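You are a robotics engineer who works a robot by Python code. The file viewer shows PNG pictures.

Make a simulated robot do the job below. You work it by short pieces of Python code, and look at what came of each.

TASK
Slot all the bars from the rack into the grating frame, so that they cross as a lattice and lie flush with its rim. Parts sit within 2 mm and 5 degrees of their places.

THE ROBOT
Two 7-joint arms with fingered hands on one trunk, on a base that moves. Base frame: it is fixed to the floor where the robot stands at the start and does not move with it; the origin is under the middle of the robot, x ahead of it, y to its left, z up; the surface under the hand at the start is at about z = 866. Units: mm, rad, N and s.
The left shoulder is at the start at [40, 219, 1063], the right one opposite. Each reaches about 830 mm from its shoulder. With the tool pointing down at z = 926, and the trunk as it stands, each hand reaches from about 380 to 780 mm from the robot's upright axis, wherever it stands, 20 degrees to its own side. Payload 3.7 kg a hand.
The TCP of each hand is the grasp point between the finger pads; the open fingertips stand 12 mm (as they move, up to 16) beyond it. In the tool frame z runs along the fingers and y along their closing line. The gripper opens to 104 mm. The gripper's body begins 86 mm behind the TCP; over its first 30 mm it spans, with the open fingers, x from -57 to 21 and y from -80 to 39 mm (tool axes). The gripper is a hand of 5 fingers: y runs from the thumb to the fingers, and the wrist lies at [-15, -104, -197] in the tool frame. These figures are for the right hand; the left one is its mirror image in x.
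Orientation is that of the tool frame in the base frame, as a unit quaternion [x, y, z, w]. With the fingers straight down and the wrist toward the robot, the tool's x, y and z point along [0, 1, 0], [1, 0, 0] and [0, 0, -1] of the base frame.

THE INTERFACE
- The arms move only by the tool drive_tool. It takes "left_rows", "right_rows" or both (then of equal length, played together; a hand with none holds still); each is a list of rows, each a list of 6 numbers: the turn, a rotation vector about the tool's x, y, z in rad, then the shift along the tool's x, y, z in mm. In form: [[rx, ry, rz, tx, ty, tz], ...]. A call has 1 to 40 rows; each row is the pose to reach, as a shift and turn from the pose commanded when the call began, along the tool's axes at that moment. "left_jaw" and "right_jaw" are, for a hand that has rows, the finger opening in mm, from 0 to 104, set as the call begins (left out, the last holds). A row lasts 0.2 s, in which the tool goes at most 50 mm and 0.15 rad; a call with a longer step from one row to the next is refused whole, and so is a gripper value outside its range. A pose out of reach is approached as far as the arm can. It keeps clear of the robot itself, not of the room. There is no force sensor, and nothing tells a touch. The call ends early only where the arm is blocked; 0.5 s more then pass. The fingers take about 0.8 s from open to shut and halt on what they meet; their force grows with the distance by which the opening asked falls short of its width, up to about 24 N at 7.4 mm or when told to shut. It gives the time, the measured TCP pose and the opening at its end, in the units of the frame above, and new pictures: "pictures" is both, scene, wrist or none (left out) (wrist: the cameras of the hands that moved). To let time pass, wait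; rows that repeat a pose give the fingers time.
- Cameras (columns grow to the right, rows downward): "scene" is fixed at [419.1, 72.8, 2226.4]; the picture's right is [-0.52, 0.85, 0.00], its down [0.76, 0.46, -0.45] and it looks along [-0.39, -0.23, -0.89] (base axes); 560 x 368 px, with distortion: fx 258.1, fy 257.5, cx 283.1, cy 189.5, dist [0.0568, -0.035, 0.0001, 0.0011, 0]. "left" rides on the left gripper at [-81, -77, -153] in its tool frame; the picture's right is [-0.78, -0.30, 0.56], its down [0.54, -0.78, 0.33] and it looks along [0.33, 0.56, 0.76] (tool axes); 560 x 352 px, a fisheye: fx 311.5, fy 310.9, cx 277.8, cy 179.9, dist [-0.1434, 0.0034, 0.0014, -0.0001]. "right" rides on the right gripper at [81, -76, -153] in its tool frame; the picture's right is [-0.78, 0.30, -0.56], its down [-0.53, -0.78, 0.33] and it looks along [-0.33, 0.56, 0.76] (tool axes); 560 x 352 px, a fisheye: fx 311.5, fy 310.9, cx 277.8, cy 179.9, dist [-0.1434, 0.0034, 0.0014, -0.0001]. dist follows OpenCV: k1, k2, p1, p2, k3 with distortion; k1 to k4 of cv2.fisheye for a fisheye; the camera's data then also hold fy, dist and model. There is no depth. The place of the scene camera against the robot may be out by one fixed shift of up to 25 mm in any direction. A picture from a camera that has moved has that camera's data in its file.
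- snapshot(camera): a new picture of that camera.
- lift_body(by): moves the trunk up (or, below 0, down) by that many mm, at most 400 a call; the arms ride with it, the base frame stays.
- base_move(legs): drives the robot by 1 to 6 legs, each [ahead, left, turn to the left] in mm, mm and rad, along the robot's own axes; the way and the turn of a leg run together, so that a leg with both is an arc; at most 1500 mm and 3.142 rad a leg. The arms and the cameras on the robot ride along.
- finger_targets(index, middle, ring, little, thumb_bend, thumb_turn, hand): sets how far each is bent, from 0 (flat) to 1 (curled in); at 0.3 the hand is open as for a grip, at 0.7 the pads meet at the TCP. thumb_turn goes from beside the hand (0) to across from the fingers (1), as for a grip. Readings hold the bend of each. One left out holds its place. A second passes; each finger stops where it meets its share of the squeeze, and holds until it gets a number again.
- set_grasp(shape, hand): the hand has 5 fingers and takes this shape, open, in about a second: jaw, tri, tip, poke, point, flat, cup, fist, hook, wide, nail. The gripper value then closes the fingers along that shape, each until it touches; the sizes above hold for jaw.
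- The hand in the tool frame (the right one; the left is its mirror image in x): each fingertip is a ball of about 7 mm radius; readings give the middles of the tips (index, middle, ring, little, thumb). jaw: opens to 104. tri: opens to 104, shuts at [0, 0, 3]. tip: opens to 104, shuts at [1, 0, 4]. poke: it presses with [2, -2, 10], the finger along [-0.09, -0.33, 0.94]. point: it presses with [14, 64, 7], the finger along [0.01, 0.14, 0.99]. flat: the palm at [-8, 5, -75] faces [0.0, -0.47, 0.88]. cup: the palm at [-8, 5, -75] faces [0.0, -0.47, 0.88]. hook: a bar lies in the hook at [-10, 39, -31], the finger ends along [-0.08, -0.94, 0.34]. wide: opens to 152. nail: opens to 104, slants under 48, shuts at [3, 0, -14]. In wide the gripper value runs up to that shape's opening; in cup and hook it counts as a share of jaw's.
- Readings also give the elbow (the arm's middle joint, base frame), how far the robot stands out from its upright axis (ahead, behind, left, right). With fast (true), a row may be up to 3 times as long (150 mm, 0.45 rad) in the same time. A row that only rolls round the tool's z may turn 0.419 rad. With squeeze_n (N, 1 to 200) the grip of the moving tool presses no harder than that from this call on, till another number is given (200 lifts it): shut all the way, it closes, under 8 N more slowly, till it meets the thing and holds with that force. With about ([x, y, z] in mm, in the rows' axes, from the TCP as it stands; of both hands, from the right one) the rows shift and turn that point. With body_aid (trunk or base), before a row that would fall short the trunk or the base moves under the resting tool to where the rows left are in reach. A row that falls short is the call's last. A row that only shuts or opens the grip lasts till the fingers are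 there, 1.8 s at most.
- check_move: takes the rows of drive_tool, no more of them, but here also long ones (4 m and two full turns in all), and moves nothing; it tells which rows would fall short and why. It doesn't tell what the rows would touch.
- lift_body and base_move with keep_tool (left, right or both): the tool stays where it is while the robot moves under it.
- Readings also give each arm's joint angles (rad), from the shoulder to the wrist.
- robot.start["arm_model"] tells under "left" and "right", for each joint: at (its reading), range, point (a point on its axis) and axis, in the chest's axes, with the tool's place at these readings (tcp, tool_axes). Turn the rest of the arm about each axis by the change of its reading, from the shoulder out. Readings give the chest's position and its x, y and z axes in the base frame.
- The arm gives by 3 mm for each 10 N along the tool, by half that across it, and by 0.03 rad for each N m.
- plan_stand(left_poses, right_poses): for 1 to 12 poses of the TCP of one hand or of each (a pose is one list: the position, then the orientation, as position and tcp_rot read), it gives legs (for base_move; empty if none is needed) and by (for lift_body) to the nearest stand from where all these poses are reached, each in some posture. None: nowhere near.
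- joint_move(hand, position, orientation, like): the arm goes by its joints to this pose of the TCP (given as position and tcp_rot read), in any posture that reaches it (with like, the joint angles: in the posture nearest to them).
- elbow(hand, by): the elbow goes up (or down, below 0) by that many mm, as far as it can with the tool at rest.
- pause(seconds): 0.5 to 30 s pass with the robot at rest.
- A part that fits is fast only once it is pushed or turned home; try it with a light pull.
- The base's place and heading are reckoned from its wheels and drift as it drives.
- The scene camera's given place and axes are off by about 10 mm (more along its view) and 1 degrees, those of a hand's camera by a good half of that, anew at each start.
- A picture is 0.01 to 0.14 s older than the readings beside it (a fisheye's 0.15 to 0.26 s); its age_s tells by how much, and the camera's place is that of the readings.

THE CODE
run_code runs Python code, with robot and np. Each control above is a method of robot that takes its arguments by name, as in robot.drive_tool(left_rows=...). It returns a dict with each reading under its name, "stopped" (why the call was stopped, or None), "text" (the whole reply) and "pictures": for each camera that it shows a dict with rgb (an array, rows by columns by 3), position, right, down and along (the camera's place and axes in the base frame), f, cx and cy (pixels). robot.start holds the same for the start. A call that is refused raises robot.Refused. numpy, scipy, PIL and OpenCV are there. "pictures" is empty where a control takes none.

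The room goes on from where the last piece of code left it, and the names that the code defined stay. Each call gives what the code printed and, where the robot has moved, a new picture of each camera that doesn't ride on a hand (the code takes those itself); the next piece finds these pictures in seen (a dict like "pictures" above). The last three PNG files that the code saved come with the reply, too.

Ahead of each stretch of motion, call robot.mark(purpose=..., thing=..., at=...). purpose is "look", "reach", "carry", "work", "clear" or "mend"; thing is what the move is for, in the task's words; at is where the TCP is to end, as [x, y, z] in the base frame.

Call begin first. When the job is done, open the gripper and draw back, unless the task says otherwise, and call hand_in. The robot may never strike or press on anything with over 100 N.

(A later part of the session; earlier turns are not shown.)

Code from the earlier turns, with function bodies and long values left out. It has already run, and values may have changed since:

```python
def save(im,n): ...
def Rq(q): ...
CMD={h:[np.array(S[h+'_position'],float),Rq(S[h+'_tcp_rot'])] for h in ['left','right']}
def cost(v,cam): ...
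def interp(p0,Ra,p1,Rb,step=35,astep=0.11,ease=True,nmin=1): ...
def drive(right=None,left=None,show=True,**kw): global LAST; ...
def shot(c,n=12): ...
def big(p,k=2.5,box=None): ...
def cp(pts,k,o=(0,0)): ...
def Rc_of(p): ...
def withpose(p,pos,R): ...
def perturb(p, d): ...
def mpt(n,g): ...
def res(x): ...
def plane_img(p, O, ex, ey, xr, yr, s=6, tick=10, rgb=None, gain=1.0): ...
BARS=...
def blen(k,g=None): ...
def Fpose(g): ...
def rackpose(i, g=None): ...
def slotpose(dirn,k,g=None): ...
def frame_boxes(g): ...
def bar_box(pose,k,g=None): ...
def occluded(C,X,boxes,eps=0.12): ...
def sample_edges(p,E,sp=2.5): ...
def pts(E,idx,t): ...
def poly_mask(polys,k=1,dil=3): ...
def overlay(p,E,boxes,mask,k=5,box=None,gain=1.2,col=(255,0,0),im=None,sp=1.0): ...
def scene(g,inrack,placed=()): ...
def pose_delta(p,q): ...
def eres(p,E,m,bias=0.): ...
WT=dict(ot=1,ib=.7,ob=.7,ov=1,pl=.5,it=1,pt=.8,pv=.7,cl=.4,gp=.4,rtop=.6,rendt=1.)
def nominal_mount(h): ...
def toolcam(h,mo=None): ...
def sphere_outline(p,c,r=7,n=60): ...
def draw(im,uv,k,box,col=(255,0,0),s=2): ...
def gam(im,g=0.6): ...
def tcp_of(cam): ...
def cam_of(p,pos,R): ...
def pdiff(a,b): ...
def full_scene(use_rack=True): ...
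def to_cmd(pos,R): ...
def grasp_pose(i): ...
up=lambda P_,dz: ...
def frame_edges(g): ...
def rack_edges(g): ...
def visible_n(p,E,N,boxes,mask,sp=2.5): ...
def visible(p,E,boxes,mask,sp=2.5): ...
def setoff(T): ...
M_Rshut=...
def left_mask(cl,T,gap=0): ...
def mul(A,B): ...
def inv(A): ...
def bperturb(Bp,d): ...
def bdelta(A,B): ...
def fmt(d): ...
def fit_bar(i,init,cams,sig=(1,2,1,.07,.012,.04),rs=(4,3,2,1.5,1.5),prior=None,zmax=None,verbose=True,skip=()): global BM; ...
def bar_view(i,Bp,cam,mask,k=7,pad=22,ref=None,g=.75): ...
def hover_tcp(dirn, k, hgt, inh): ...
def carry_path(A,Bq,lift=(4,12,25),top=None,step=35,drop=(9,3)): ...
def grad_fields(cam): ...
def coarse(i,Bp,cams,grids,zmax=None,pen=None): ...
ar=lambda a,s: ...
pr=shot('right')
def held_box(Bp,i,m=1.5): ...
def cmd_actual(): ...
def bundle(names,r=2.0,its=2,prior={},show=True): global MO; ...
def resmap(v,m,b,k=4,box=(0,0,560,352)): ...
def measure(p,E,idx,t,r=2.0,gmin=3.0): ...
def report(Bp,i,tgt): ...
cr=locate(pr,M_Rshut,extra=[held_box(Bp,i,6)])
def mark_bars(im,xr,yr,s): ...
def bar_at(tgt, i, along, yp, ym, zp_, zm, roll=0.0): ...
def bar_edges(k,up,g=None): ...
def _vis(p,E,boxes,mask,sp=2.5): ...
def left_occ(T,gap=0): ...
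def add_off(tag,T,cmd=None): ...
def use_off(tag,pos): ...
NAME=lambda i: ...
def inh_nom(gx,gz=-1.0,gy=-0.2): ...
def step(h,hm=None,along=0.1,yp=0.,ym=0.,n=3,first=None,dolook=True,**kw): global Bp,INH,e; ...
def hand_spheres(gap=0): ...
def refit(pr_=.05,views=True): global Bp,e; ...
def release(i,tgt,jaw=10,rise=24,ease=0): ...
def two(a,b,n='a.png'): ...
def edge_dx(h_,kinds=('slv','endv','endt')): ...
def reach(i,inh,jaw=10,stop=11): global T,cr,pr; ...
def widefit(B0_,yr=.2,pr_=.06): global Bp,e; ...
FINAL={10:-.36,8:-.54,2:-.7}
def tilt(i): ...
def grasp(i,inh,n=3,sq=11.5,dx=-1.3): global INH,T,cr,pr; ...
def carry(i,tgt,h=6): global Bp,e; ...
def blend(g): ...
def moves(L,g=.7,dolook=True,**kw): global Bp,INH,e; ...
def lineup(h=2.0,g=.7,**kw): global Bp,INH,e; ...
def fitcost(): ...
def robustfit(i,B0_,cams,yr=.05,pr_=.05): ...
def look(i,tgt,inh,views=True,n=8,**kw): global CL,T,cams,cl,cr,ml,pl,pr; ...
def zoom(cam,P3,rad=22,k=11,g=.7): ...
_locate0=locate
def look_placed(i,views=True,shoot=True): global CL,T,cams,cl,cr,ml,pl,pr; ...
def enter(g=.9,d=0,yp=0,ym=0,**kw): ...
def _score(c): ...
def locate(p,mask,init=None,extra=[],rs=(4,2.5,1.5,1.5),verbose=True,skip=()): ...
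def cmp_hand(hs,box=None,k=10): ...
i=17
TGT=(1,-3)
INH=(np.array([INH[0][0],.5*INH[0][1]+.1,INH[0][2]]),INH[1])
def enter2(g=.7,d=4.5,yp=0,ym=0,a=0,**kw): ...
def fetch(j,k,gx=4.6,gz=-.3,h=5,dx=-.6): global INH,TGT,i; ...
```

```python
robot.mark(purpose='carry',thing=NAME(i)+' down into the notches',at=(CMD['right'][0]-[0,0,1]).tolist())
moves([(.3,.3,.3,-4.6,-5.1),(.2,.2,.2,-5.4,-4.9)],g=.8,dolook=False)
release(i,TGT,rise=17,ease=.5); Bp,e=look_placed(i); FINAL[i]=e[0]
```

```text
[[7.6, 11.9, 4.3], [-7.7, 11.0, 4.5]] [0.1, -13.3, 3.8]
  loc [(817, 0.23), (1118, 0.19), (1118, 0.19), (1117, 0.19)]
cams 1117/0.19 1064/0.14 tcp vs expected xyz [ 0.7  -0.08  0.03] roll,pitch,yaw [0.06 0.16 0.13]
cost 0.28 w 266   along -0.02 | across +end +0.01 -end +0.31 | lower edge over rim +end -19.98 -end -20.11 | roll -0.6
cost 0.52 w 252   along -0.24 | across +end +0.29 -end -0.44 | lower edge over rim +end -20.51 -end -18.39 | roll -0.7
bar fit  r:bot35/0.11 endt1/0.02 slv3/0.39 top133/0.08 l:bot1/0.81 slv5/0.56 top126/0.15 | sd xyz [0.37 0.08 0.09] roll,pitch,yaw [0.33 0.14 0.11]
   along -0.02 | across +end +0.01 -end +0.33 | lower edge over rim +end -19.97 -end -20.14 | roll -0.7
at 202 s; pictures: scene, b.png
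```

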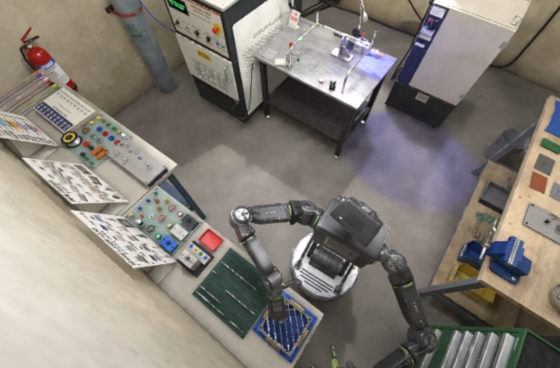

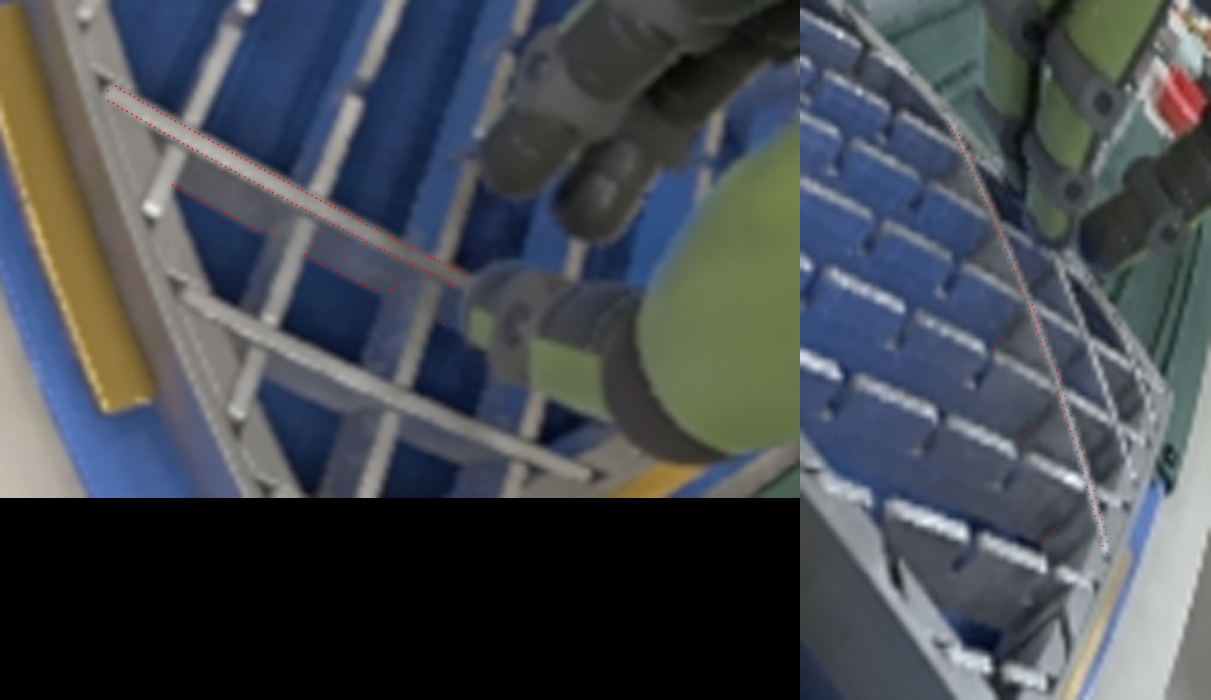

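```python
def enter3(g=.65,d=4.2,y=None,a=0,yb=0,**kw):
    y=(-.3*np.sign(TGT[1]) if y is None else y)+yb; t=min(tilt(i),2.4)
    moves([(a-.3,y,y,1,1+t),(a-.2,y,y,-1.2,1.3),(a+.3,y,y,-3.,.8),(a+.95,y,y,-3.6,-.3),(a+.95,y,y,-3.9,-2.2),(a+.6,y,y,-d,-d+.2)],g,wide=True,**kw)
fetch(6,-1,gx=4.4,gz=0.,h=5.5)
```

```text
(3, 1, 1, 0) 187 mm notch-down bar
cam 1011/0.25 tcp vs aim xyz [-1.21 -0.18  0.48] roll,pitch,yaw [ 0.18  0.21 -0.24] [2.086, 1.058, -2.138, 1.946, -2.049, 0.972, -1.998]
cam 1003/0.33 tcp vs aim xyz [-0.07 -1.68 -0.95] roll,pitch,yaw [-0.29 -0.14  0.32] [[8.9, 5.1, 3.2], [-8.0, 6.8, 4.8]] [0.2, -7.1, 1.9]
vs rack xyz [ 0.22 -0.41 -0.08] roll,pitch,yaw [-0.5  -0.04  0.58] | in hand xyz [4.7  1.05 0.84] roll,pitch,yaw [4.99 0.06 0.26]
[[8.9, 5.1, 3.2], [-8.0, 6.8, 4.8]] [0.2, -7.1, 1.9] [2.058, 0.738, -1.998, 2.012, -1.761, 0.73, -2.433]
  loc [(898, 0.24), (1244, 0.24), (923, 0.37), (1245, 0.24)]
cams 1245/0.24 942/0.12 tcp vs expected xyz [-0.21 -0.43 -0.24] roll,pitch,yaw [ 0.18 -0.03  0.05]
bar fit  r:bot81/0.10 endt2/1.07 endv20/0.12 slv25/0.17 top164/0.11 l:bot68/0.11 endv25/0.19 slv30/0.11 top115/0.19 | sd xyz [0.11 0.06 0.07] roll,pitch,yaw [0.2  0.07 0.05]
cost 0.40 tries 1 in hand xyz [ 4.46  0.1  -1.  ] roll,pitch,yaw [3.87 0.51 1.  ]
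   along -0.55 | across +end +0.65 -end -2.70 | lower edge over rim +end 7.73 -end 8.98 | roll -1.2
at 210 s; pictures: scene, a.png
```

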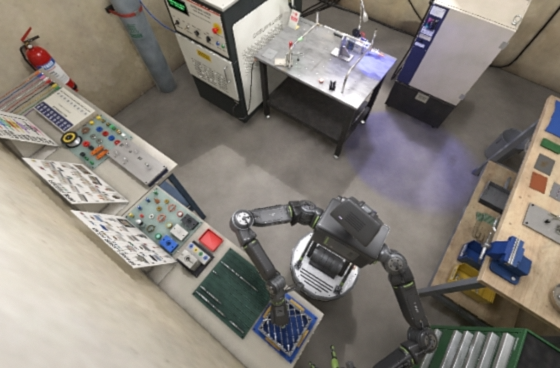

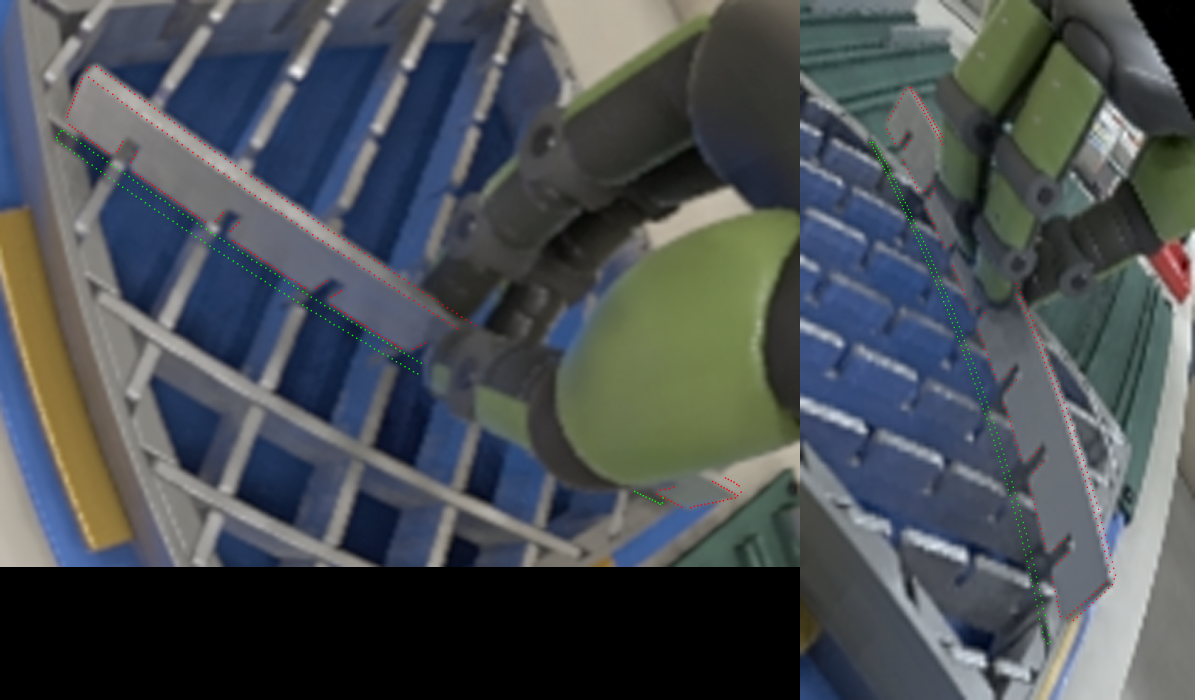

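```python
moves([(-.3,.4,-1,5.5,7.3),(-.3,.2,.2,3.2,5.5),(-.3,.2,.2,2.3,4.6)],g=.7,wide=True)
```

```text
cams 1241/0.23 936/0.13 tcp vs expected xyz [ 0.51 -0.63  0.96] roll,pitch,yaw [-0.1   0.22 -0.16]
bar fit  r:bot81/0.08 endt2/1.03 endv20/0.17 slv24/0.25 top164/0.12 l:bot69/0.12 endv27/0.18 slv28/0.12 top117/0.14 | sd xyz [0.12 0.06 0.07] roll,pitch,yaw [0.2  0.07 0.05]
cost 0.37 tries 1 in hand xyz [ 4.44  0.12 -0.95] roll,pitch,yaw [3.86 0.51 1.04]
   along +0.23 | across +end -0.54 -end -0.11 | lower edge over rim +end 1.59 -end 3.23 | roll -0.1
at 211 s; pictures: scene, a.png
```

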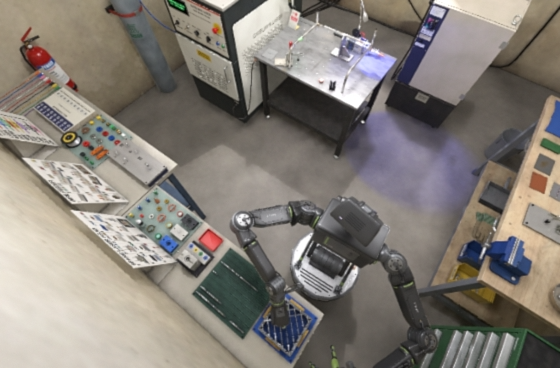

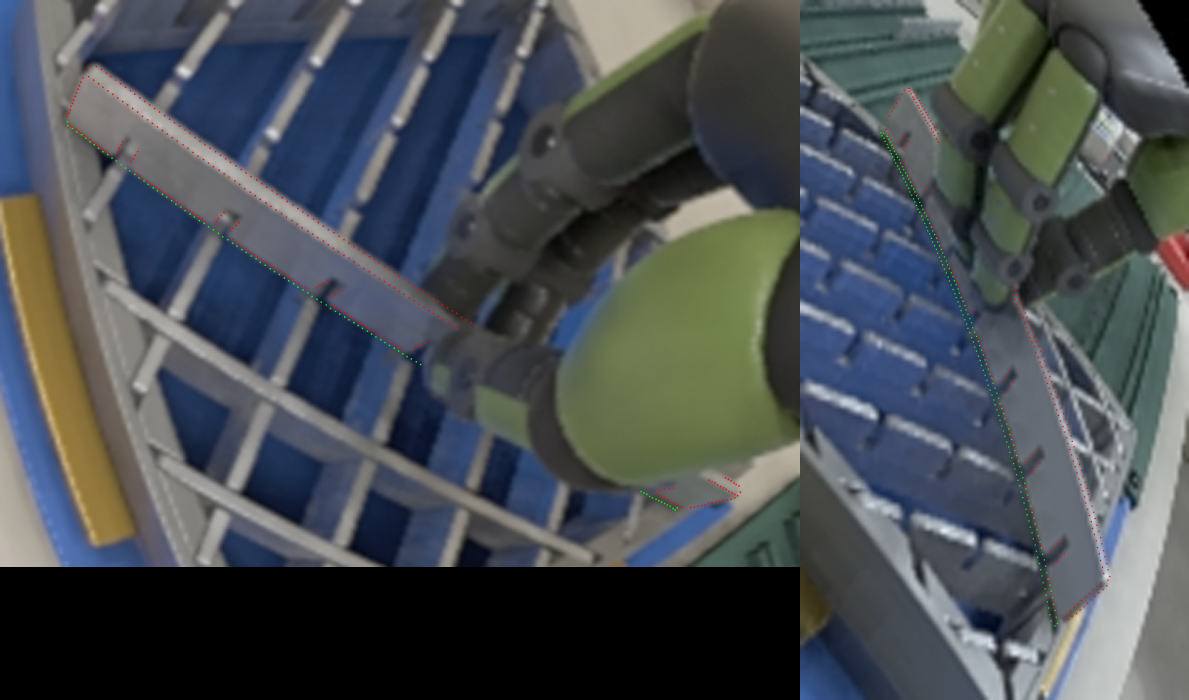

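```python
enter3(g=.7,d=4.5,a=-.1)
```

```text
cams 1245/0.24 942/0.12 tcp vs expected xyz [ 0.5   0.96 -0.66] roll,pitch,yaw [ 0.07 -0.4  -0.13]
bar fit  r:bot68/0.09 endt2/0.77 endv18/0.25 slv21/0.20 top162/0.09 l:bot50/0.25 endv18/0.30 slv22/0.19 top104/0.14 | sd xyz [0.16 0.06 0.08] roll,pitch,yaw [0.22 0.07 0.05]
cost 0.38 tries 1 in hand xyz [ 4.41  0.14 -0.76] roll,pitch,yaw [ 4.63 -0.63  0.83]
   along +0.44 | across +end +0.49 -end +1.41 | lower edge over rim +end -6.54 -end -1.24 | roll +0.8
at 213 s; pictures: scene, a.png
```

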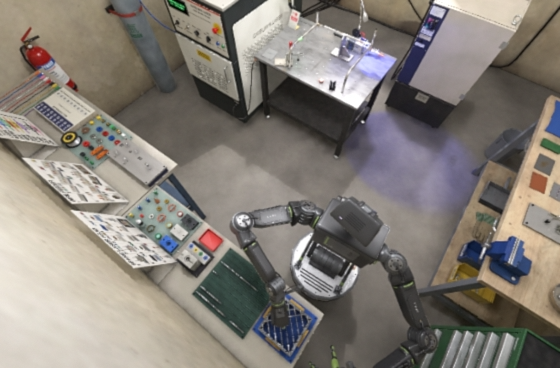

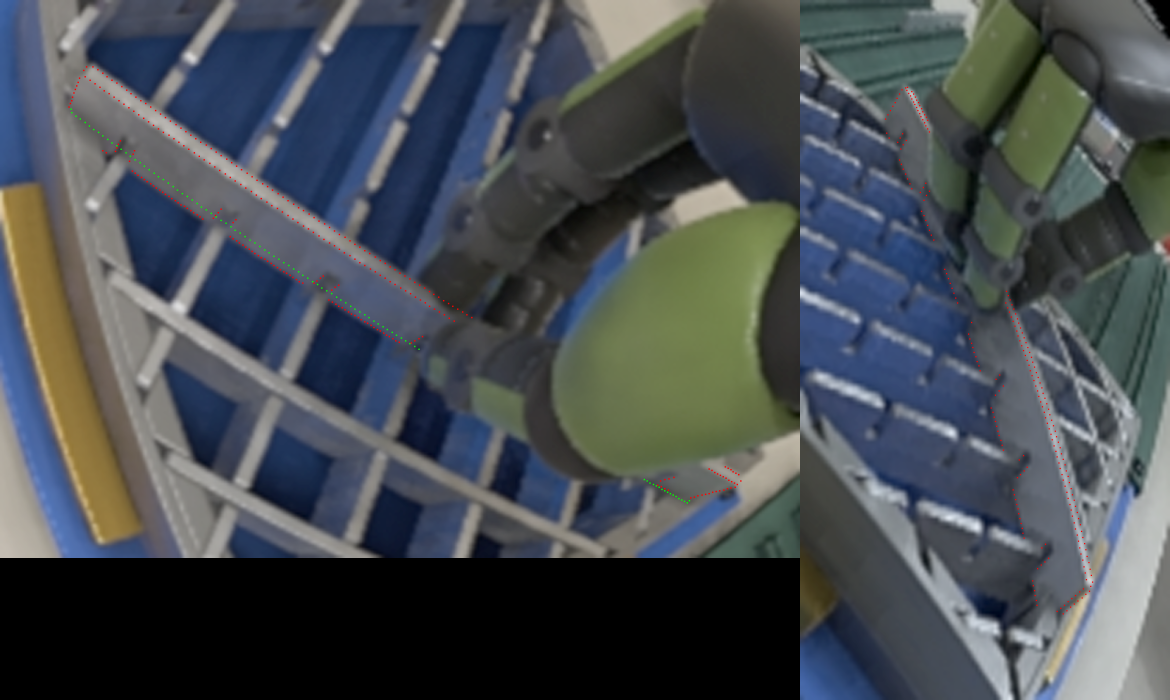

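```python
moves([(.5,.3,.7,-6.4,-1.6),(.5,.2,.2,-6.2,-2.4),(.45,.2,.1,-6.2,-3.6),(.4,.2,.1,-6.4,-4.6)],g=.65,wide=True)
```

```text
cams 1231/0.24 948/0.12 tcp vs expected xyz [-0.29  0.18  0.9 ] roll,pitch,yaw [ 0.17 -0.11 -0.01]
bar fit  r:bot63/0.08 endt2/0.64 endv10/0.16 slv17/0.17 top162/0.11 l:bot38/0.36 endv19/0.27 slv17/0.17 top115/0.13 | sd xyz [0.17 0.06 0.08] roll,pitch,yaw [0.22 0.07 0.06]
cost 0.39 tries 1 in hand xyz [ 4.7   0.4  -0.74] roll,pitch,yaw [5.05 0.64 0.96]
   along +0.82 | across +end +0.64 -end +0.28 | lower edge over rim +end -5.39 -end -7.40 | roll +0.6
at 214 s; pictures: scene, a.png
```

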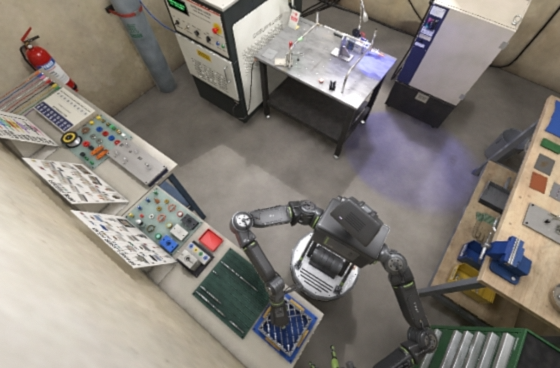

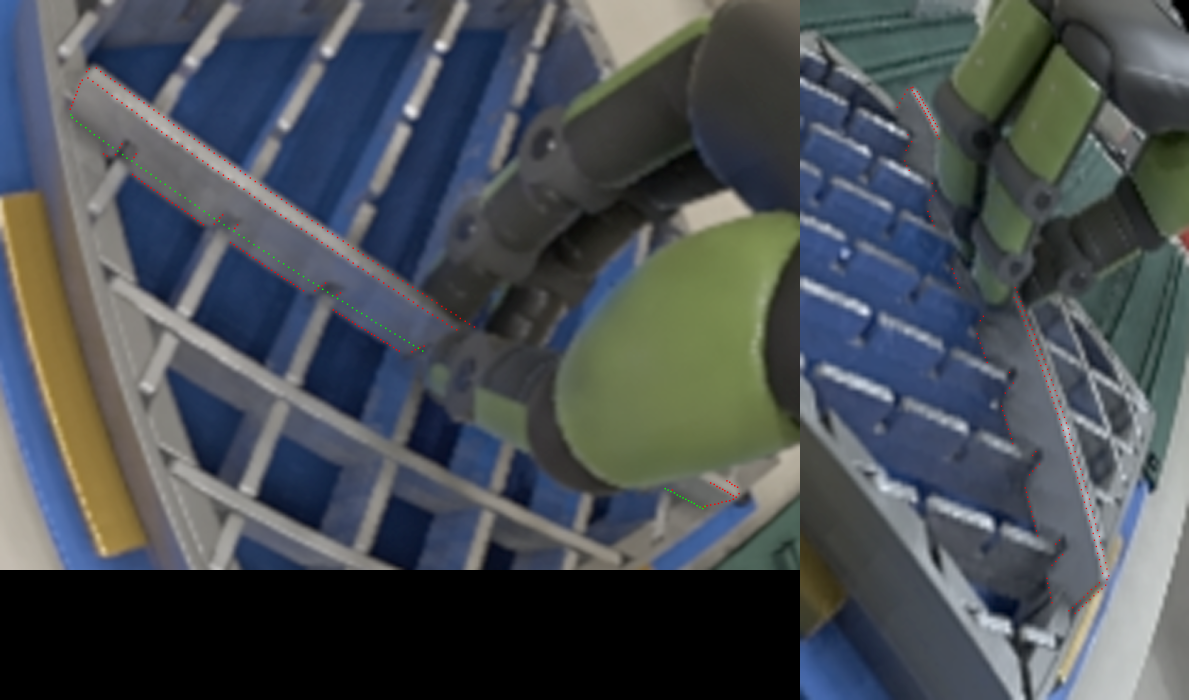

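```python
moves([(.2,.1,0,-6.7,-7.3),(0,0,0,-7.2,-7.2)],g=.8,dolook=False)
release(i,TGT,rise=17,ease=.5); Bp,e=look_placed(i); FINAL[i]=e[0]
```

```text
[[8.7, 11.8, 4.5], [-8.4, 11.7, 4.4]] [0.4, -11.8, 2.6]
  loc [(865, 0.3), (1241, 0.23), (1236, 0.23), (1241, 0.23)]
cams 1241/0.23 1025/0.13 tcp vs expected xyz [-0.54 -0.03  2.44] roll,pitch,yaw [-0.22  0.5   0.09]
cost 0.21 w 377   along -0.69 | across +end -0.06 -end +0.01 | lower edge over rim +end -19.97 -end -20.09 | roll -0.6
cost 0.21 w 377   along -0.79 | across +end -0.05 -end -0.00 | lower edge over rim +end -19.97 -end -20.09 | roll -0.6
bar fit  r:bot55/0.08 endt1/0.01 slv2/0.66 top160/0.09 l:bot6/0.30 top181/0.08 | sd xyz [0.38 0.06 0.07] roll,pitch,yaw [0.26 0.07 0.06]
   along -0.83 | across +end -0.04 -end +0.00 | lower edge over rim +end -19.97 -end -20.11 | roll -0.6
at 217 s; pictures: scene, b.png
```

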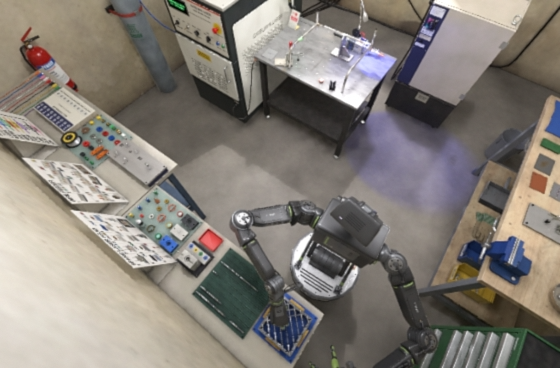

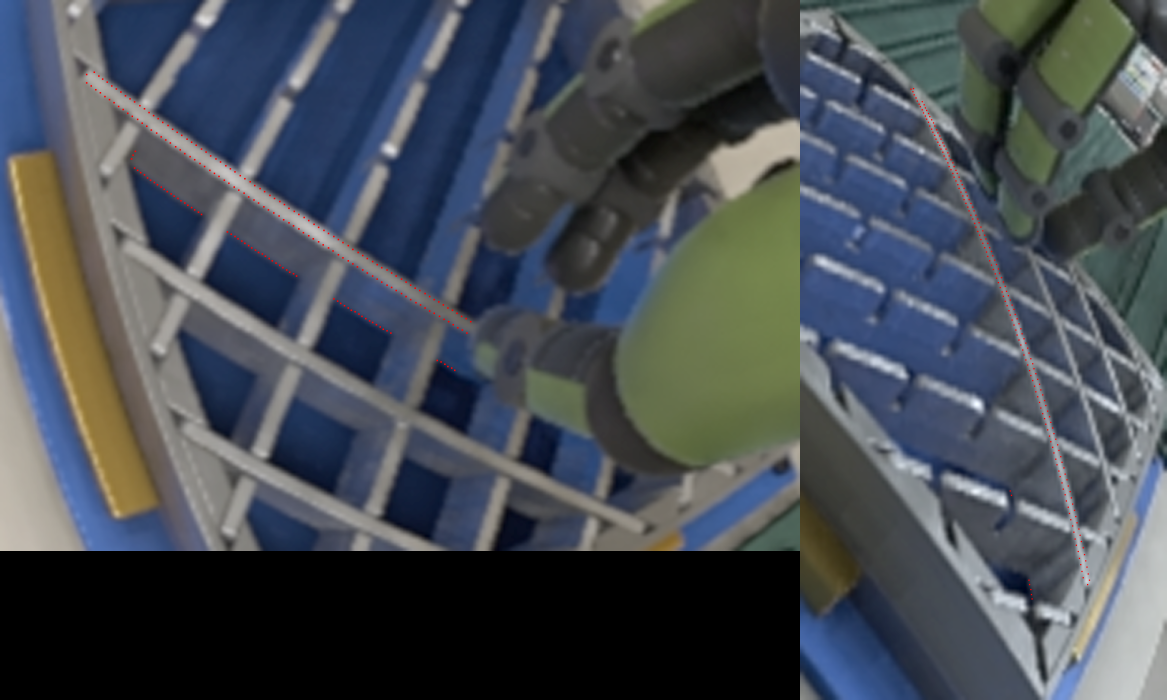

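```python
def fetch(j,k,gx=4.6,gz=-.6,h=5.5,go=True):
    global i,TGT,INH
    i=j; TGT=(1,k); INH=inh_nom(gx,gz); print(BARS[i],NAME(i)); assert BARS[i][2]==abs(k) and not BARS[i][3]
    d=reach(i,INH); grasp(i,inh_nom(gx,gz+.45-.65*d[2]),dx=-.7+.45*d[0]); INH=(np.array([INH[0][0],.5*INH[0][1]+.0,INH[0][2]-.4]),INH[1])
    if go: carry(i,TGT,h=h)
fetch(13,0,gx=4.5,gz=-.8,go=False)
```

```text
(6, -1, 0, 0) 239 mm notch-down bar
cam 799/0.17 tcp vs aim xyz [-0.22  0.34  0.71] roll,pitch,yaw [ 0.08  0.15 -0.15] [2.176, 1.517, -2.107, 2.189, -2.04, 1.084, -2.276]
  loc [(685, 0.24), (712, 0.19), (649, 0.25), (728, 0.19)]
cam 728/0.19 tcp vs aim xyz [-0.49  0.86 -0.32] roll,pitch,yaw [ 0.1  -0.11  0.17] [[10.3, 6.5, 4.2], [-10.0, 5.7, 4.3]] [-0.3, -7.4, 3.6]
vs rack xyz [-0.15 -0.01 -0.01] roll,pitch,yaw [-1.82 -0.01 -0.  ] | in hand xyz [ 4.84 -1.09 -0.51] roll,pitch,yaw [ 3.29  0.09 -0.18]
at 222 s; pictures: scene
```

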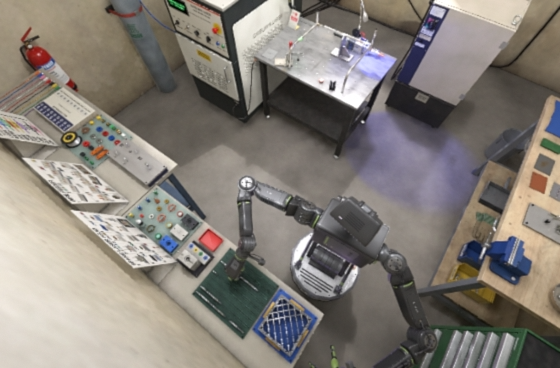

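```python
carry(i,TGT,h=7)
```

```text
[[10.3, 6.5, 4.2], [-9.3, 5.4, 4.1]] [0.5, -7.0, 2.9] [1.979, 0.682, -1.927, 1.92, -1.751, 0.75, -2.47]
cams 1116/0.24 910/0.13 tcp vs expected xyz [ 1.58 -0.49  1.85] roll,pitch,yaw [ 0.11  0.4  -0.09]
bar fit  r:bot110/0.07 endt2/1.52 endv22/0.23 slv44/0.20 top198/0.15 l:bot88/0.22 endv23/0.24 slv43/0.11 top143/0.12 | sd xyz [0.12 0.05 0.06] roll,pitch,yaw [0.17 0.05 0.03]
cost 0.42 tries 1 in hand xyz [ 4.76  0.25 -1.55] roll,pitch,yaw [4.07 0.11 2.15]
   along +1.37 | across +end +4.65 -end -3.72 | lower edge over rim +end 6.50 -end 6.93 | roll -1.0
at 226 s; pictures: scene, a.png
```

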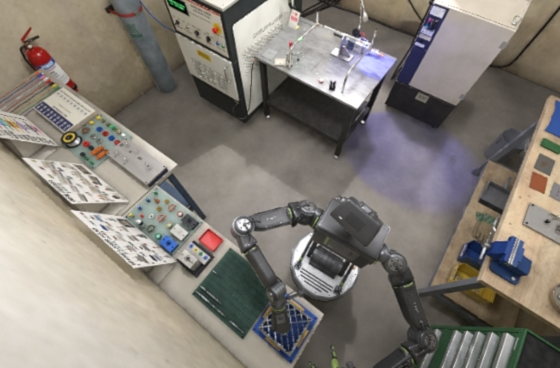

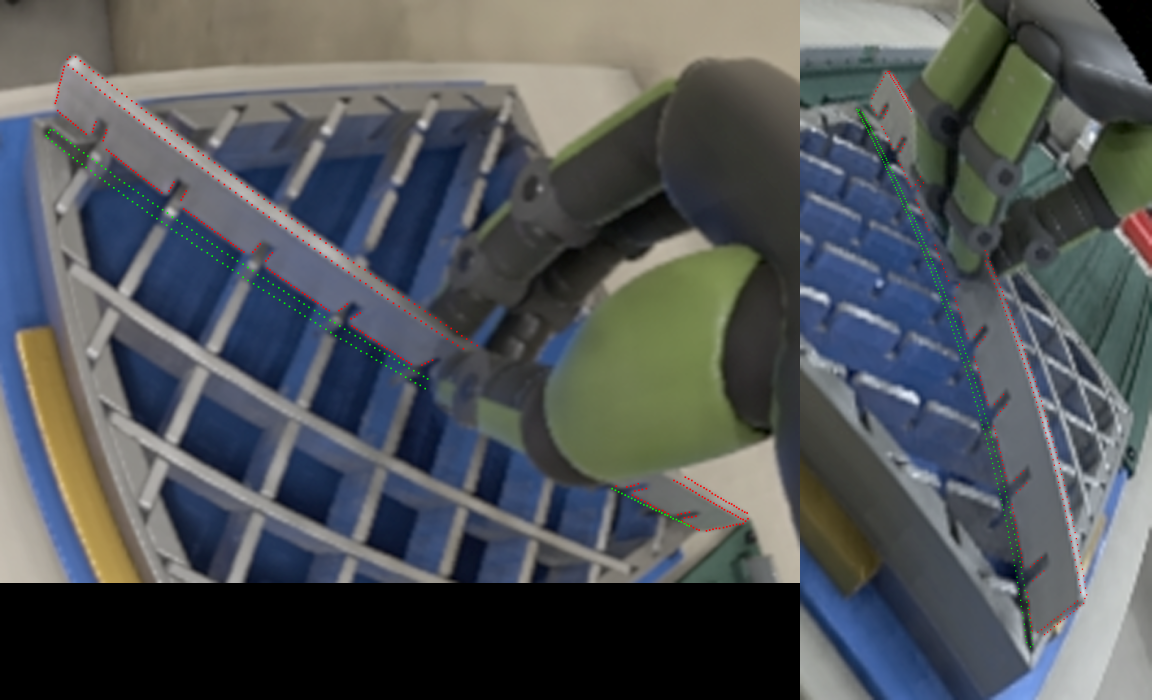

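```python
moves([(.5,2,-1.6,5.3,6.5),(-.3,0,0,3.5,5.8),(-.3,0,0,2.6,5.2)],g=.7,wide=True)
```

```text
cams 1152/0.26 922/0.12 tcp vs expected xyz [-0.54 -0.97  0.81] roll,pitch,yaw [-0.06  0.07  0.19]
bar fit  r:bot109/0.08 endt2/1.00 endv21/0.12 slv42/0.24 top199/0.11 l:bot88/0.16 endv25/0.18 slv39/0.20 top145/0.09 | sd xyz [0.12 0.05 0.06] roll,pitch,yaw [0.17 0.05 0.03]
cost 0.33 tries 1 in hand xyz [ 4.65  0.04 -1.92] roll,pitch,yaw [3.92 0.16 2.17]
   along -0.96 | across +end -0.62 -end -1.45 | lower edge over rim +end 2.39 -end 4.40 | roll -0.2
at 227 s; pictures: scene, a.png
```

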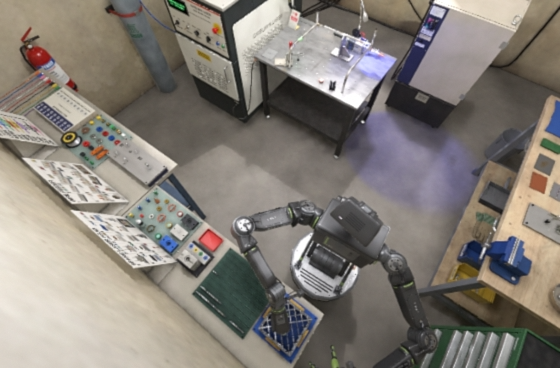

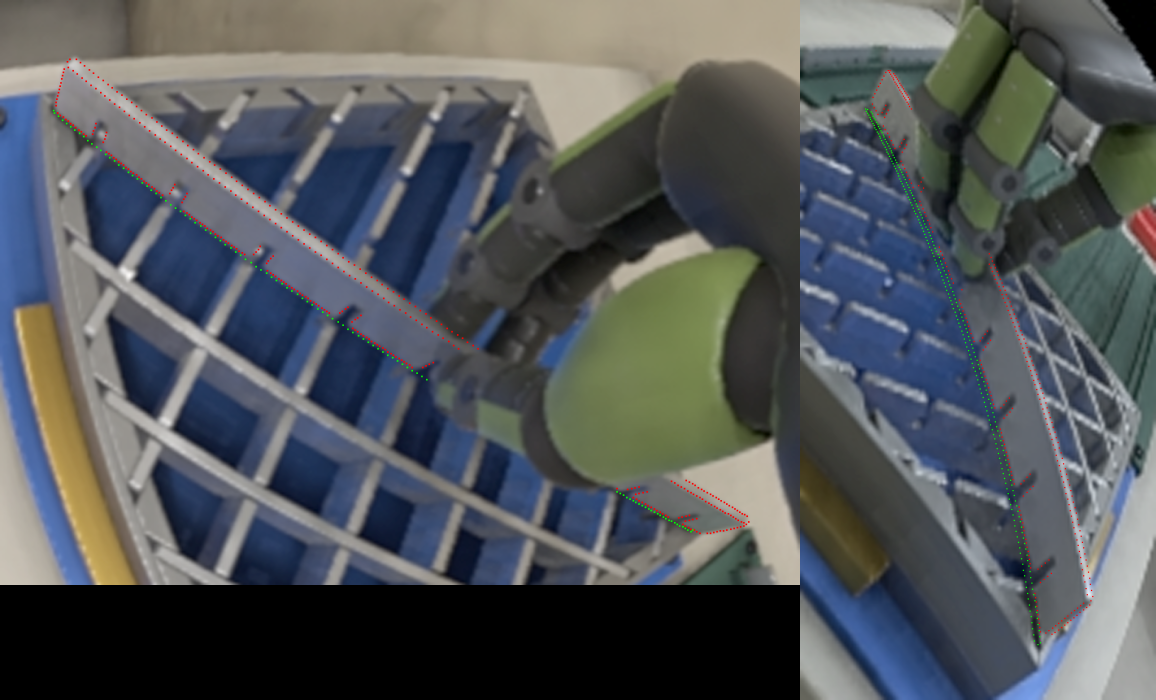

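```python
moves([(-.4,0,0,1.6,4),(-.4,0,0,0,2.6),(-.2,0,0,-1.8,1.4),(.3,0,0,-3.,.3),(.5,0,0,-3.6,-1.6),(.3,0,0,-4,-3.6)],g=.5,wide=True)
```

```text
cams 1172/0.21 943/0.13 tcp vs expected xyz [-0.75 -0.59 -0.24] roll,pitch,yaw [-0.13 -0.33  0.2 ]
bar fit  r:bot95/0.06 endt2/1.42 endv19/0.16 slv41/0.28 top198/0.11 l:bot62/0.14 endv23/0.36 slv37/0.13 top146/0.27 | sd xyz [0.14 0.05 0.08] roll,pitch,yaw [0.18 0.06 0.04]
cost 0.45 tries 3 in hand xyz [ 4.91 -0.16 -2.14] roll,pitch,yaw [3.13 1.1  2.1 ]
   along +0.02 | across +end -0.21 -end -0.70 | lower edge over rim +end -2.28 -end -4.56 | roll -0.9
at 229 s; pictures: scene, a.png
```

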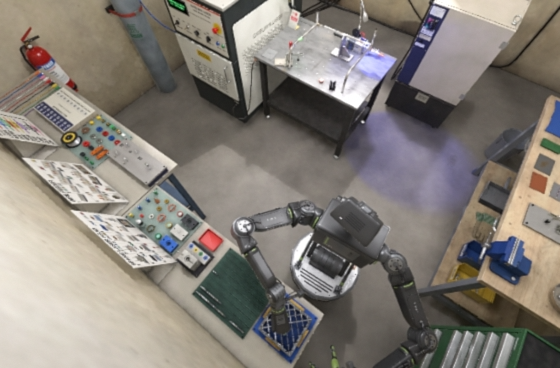

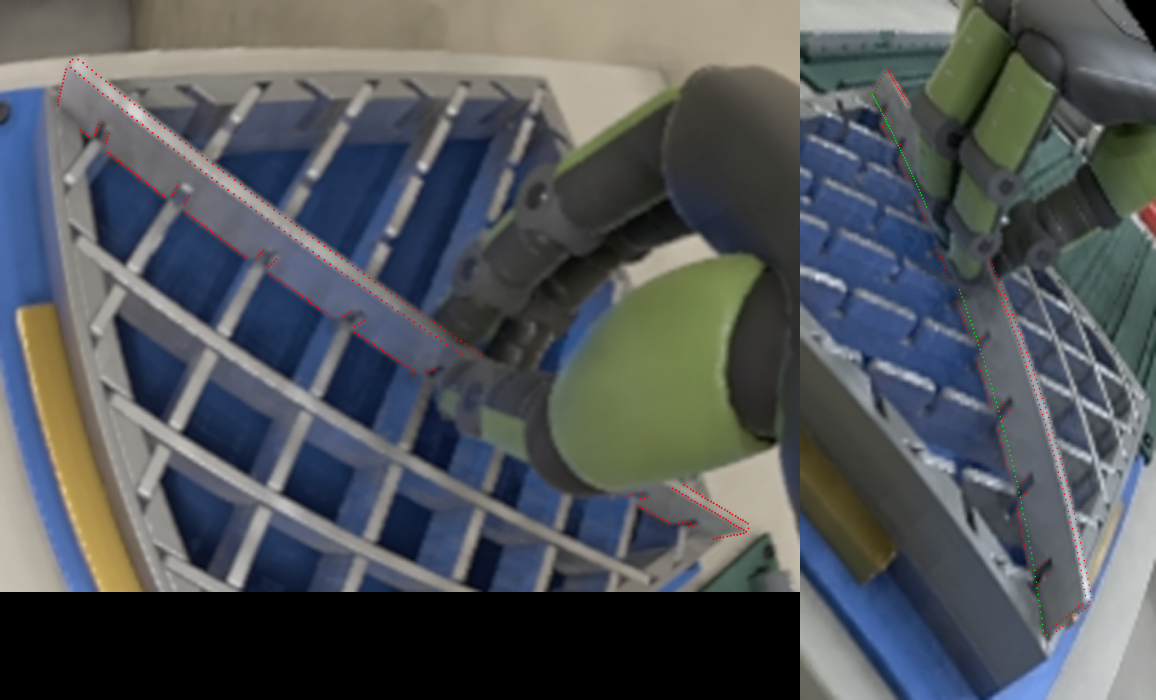

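```python
moves([(-.1,.1,-.1,-3.4,-4.8),(-.1,.1,0,-4.8,-5.4),(-.1,.1,0,-5.8,-6)],g=.75,wide=True)
```

```text
loc [(1031, 0.34), (1184, 0.27), (1185, 0.27), (1184, 0.27)]
cams 1185/0.27 941/0.13 tcp vs expected xyz [ 0.07  0.26 -0.7 ] roll,pitch,yaw [ 0.01  0.16 -0.11]
bar fit  r:bot95/0.07 endt2/0.29 endv17/0.21 slv38/0.26 top199/0.12 l:bot53/0.39 endv13/0.33 slv30/0.23 top136/0.10 | sd xyz [0.15 0.05 0.07] roll,pitch,yaw [0.18 0.06 0.04]
cost 0.34 tries 1 in hand xyz [ 4.89  0.06 -1.69] roll,pitch,yaw [4.02 0.76 2.04]
   along -0.11 | across +end -0.10 -end +0.48 | lower edge over rim +end -5.95 -end -5.28 | roll +0.9
at 230 s; pictures: scene, a.png
```

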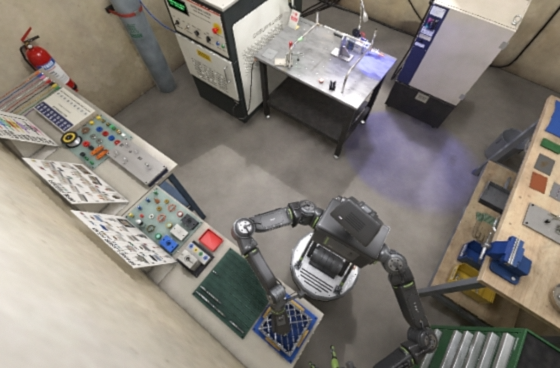

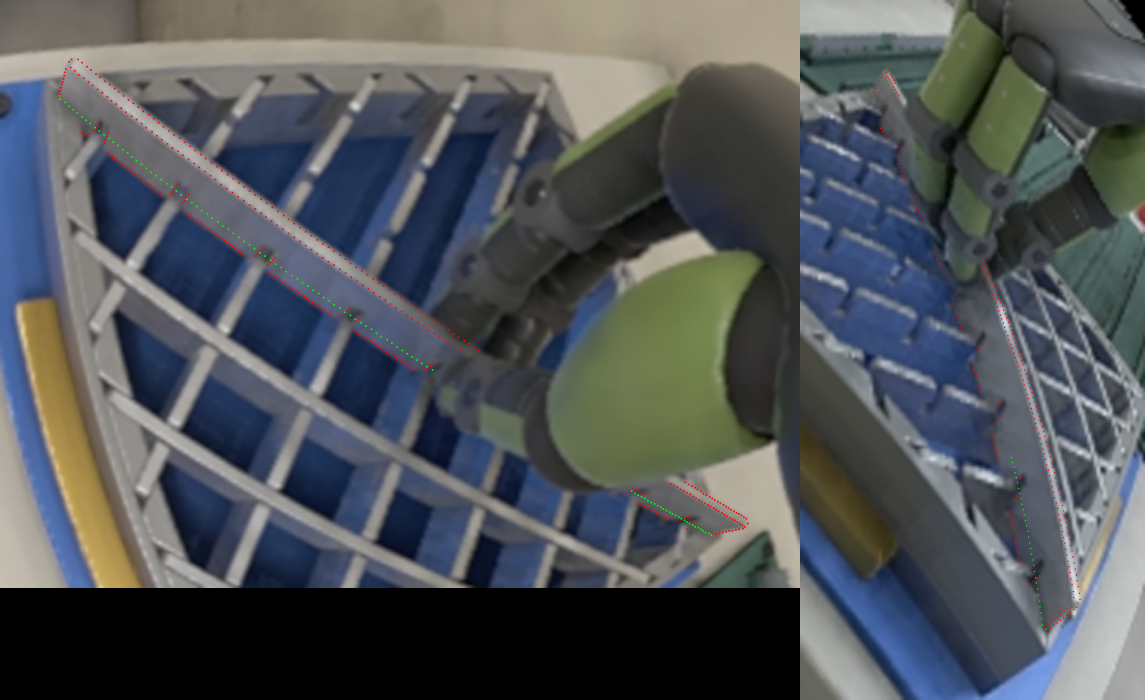

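```python
release(i,TGT,rise=17,ease=.3); Bp,e=look_placed(i); FINAL[i]=e[0]
```

```text
[[8.9, 12.3, 3.6], [-8.4, 12.6, 4.1]] [0.5, -13.3, 2.9]
  loc [(917, 0.3), (1261, 0.2), (1262, 0.2), (1221, 0.32)]
cams 1262/0.20 1026/0.14 tcp vs expected xyz [0.04 0.54 1.1 ] roll,pitch,yaw [ 0.09  0.24 -0.14]
cost 0.18 w 461   along -0.25 | across +end +0.09 -end -0.09 | lower edge over rim +end -20.01 -end -20.18 | roll -0.9
cost 0.18 w 449   along -0.26 | across +end +0.08 -end -0.06 | lower edge over rim +end -20.03 -end -20.13 | roll -0.9
bar fit  r:bot75/0.05 endt1/0.11 slv10/0.47 top179/0.09 l:bot1/0.25 slv9/0.83 top233/0.07 | sd xyz [0.41 0.04 0.06] roll,pitch,yaw [0.22 0.05 0.04]
   along -0.31 | across +end +0.10 -end -0.09 | lower edge over rim +end -20.01 -end -20.18 | roll -0.9
at 232 s; pictures: scene, b.png
```

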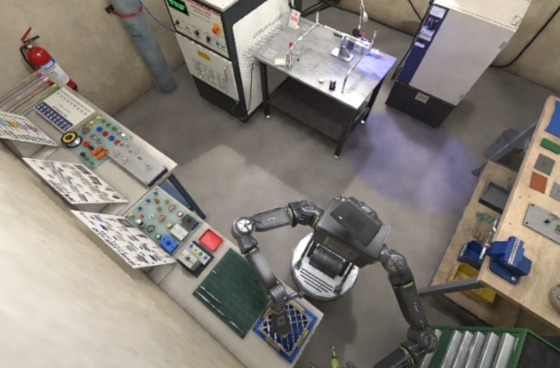

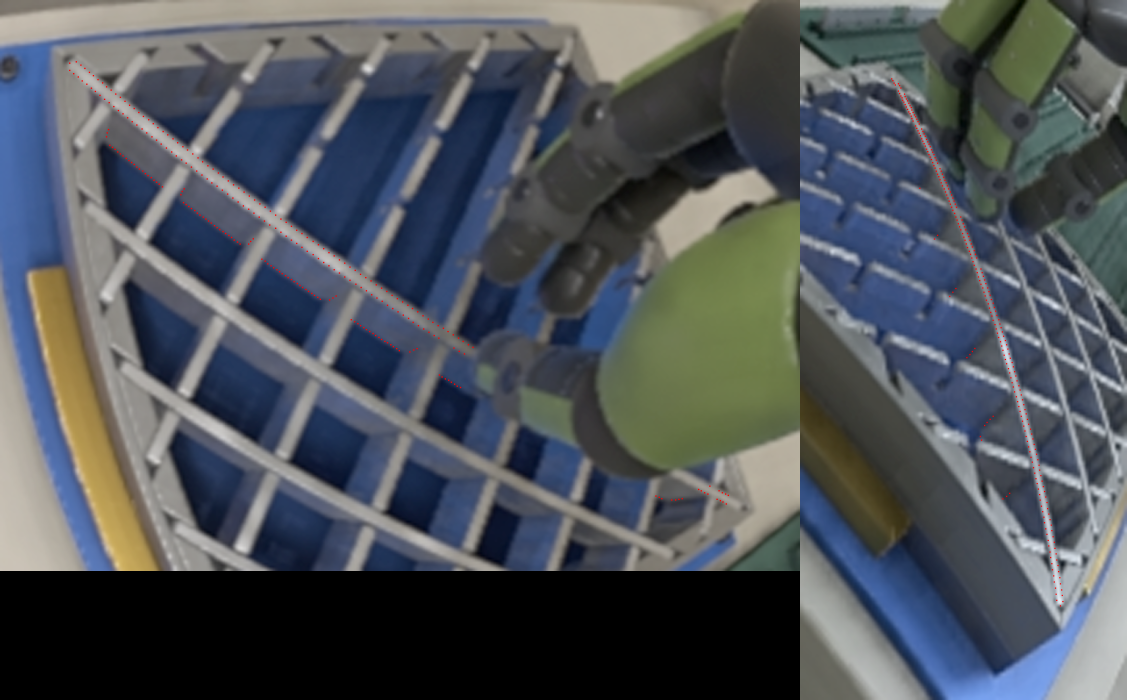

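```python
fetch(1,1,gx=4.5,gz=-.8,go=False)
E,N,B=full_scene(); save(overlay(cr,E,B,M_Rshut,2.5,(0,0,560,352),sp=3),'c.png')
```

```text
(0, -1, 1, 0) 187 mm notch-down bar
cam 509/0.13 tcp vs aim xyz [0.03 0.5  1.22] roll,pitch,yaw [-0.1   0.01 -0.05] [1.962, 1.04, -2.072, 1.435, -1.742, 0.792, -2.552]
  loc [(540, 0.22), (524, 0.17), (541, 0.24), (525, 0.17)]
cam 525/0.17 tcp vs aim xyz [-2.5   0.69  2.69] roll,pitch,yaw [-0.37  0.05  0.  ] [[8.1, 6.3, 3.3], [-8.7, 6.4, 2.5]] [-0.5, -6.6, 1.8]
vs rack xyz [-0.04 -0.06 -0.03] roll,pitch,yaw [ 0.68 -0.03  0.35] | in hand xyz [ 6.96 -0.93 -3.87] roll,pitch,yaw [ 6.26 -0.1   0.35]
at 238 s; pictures: scene, c.png
```

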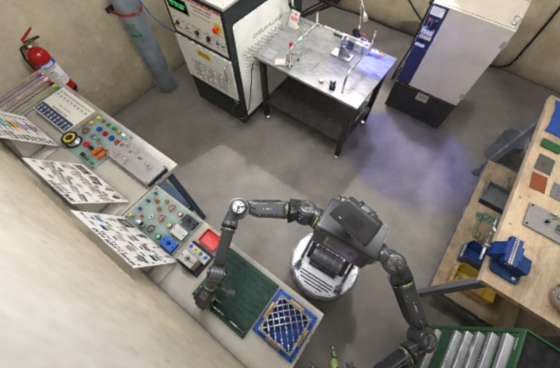

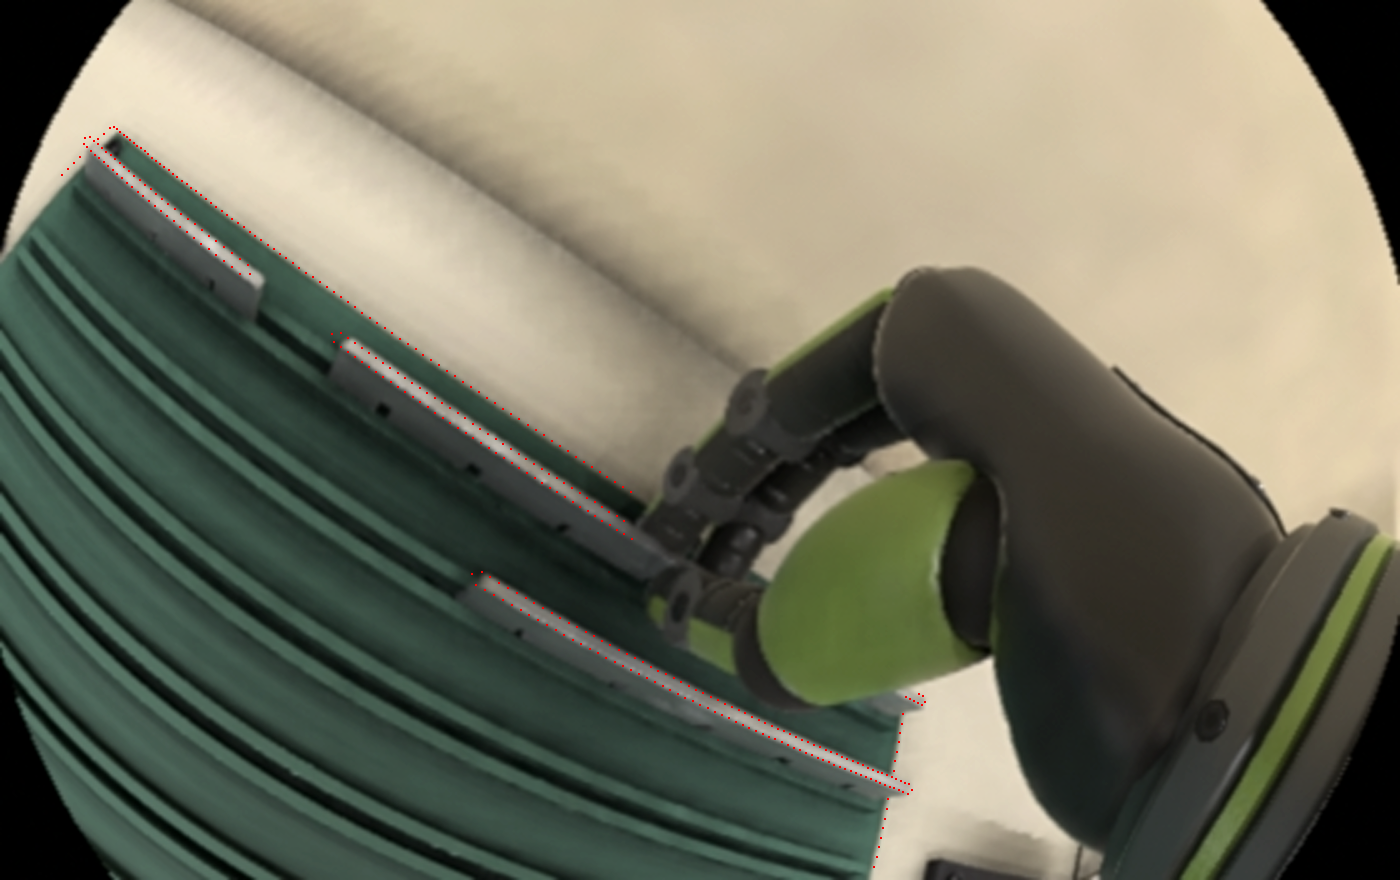

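```python
print(WT); ex=mul(rackpose(i),inv(inh_nom(4.5,-.8)))
best=[]
for dx in (-1,0,1):
  for dz in (-1,0.5):
    ini=cam_of(pr,*mul(ex,(np.array([dx,0,dz]),np.eye(3))))
    c_=_locate0(pr,M_Rshut,ini,[],(2.5,1.5,1.5),False); best.append(c_); print(dx,dz,c_['fit'],fmt(bdelta(ex,tcp_of(c_))))
c_=max(best,key=_score); save(overlay(c_,E,B,M_Rshut,4,(0,30,400,352),sp=2),'c.png')
```

```text
{'ot': 1, 'ib': 0.15, 'ob': 0.15, 'ov': 0.5, 'pl': 0.5, 'it': 1, 'pt': 0.8, 'pv': 0.7, 'cl': 0.4, 'gp': 0.4, 'rtop': 0.6, 'rendt': 1.0, 'plb': 0.5, 'gpb': 0.4}
-1 -1 (541, 0.18855096228094054) xyz [ 0.6  -0.31  0.62] roll,pitch,yaw [ 0.01  0.07 -0.1 ]
-1 0.5 (523, 0.16144558889419353) xyz [-2.56  0.69  3.05] roll,pitch,yaw [-0.39  0.08 -0.01]
0 -1 (541, 0.18740811978476118) xyz [ 0.64 -0.32  0.59] roll,pitch,yaw [ 0.01  0.05 -0.09]
0 0.5 (543, 0.1943686311130956) xyz [ 0.61 -0.26  0.73] roll,pitch,yaw [-0.03  0.05 -0.09]
1 -1 (540, 0.18099549579649715) xyz [ 0.7  -0.33  0.55] roll,pitch,yaw [ 0.02  0.02 -0.08]
1 0.5 (541, 0.18438754466794427) xyz [ 0.64 -0.28  0.68] roll,pitch,yaw [-0.02  0.02 -0.08]
at 238 s; pictures: c.png
```

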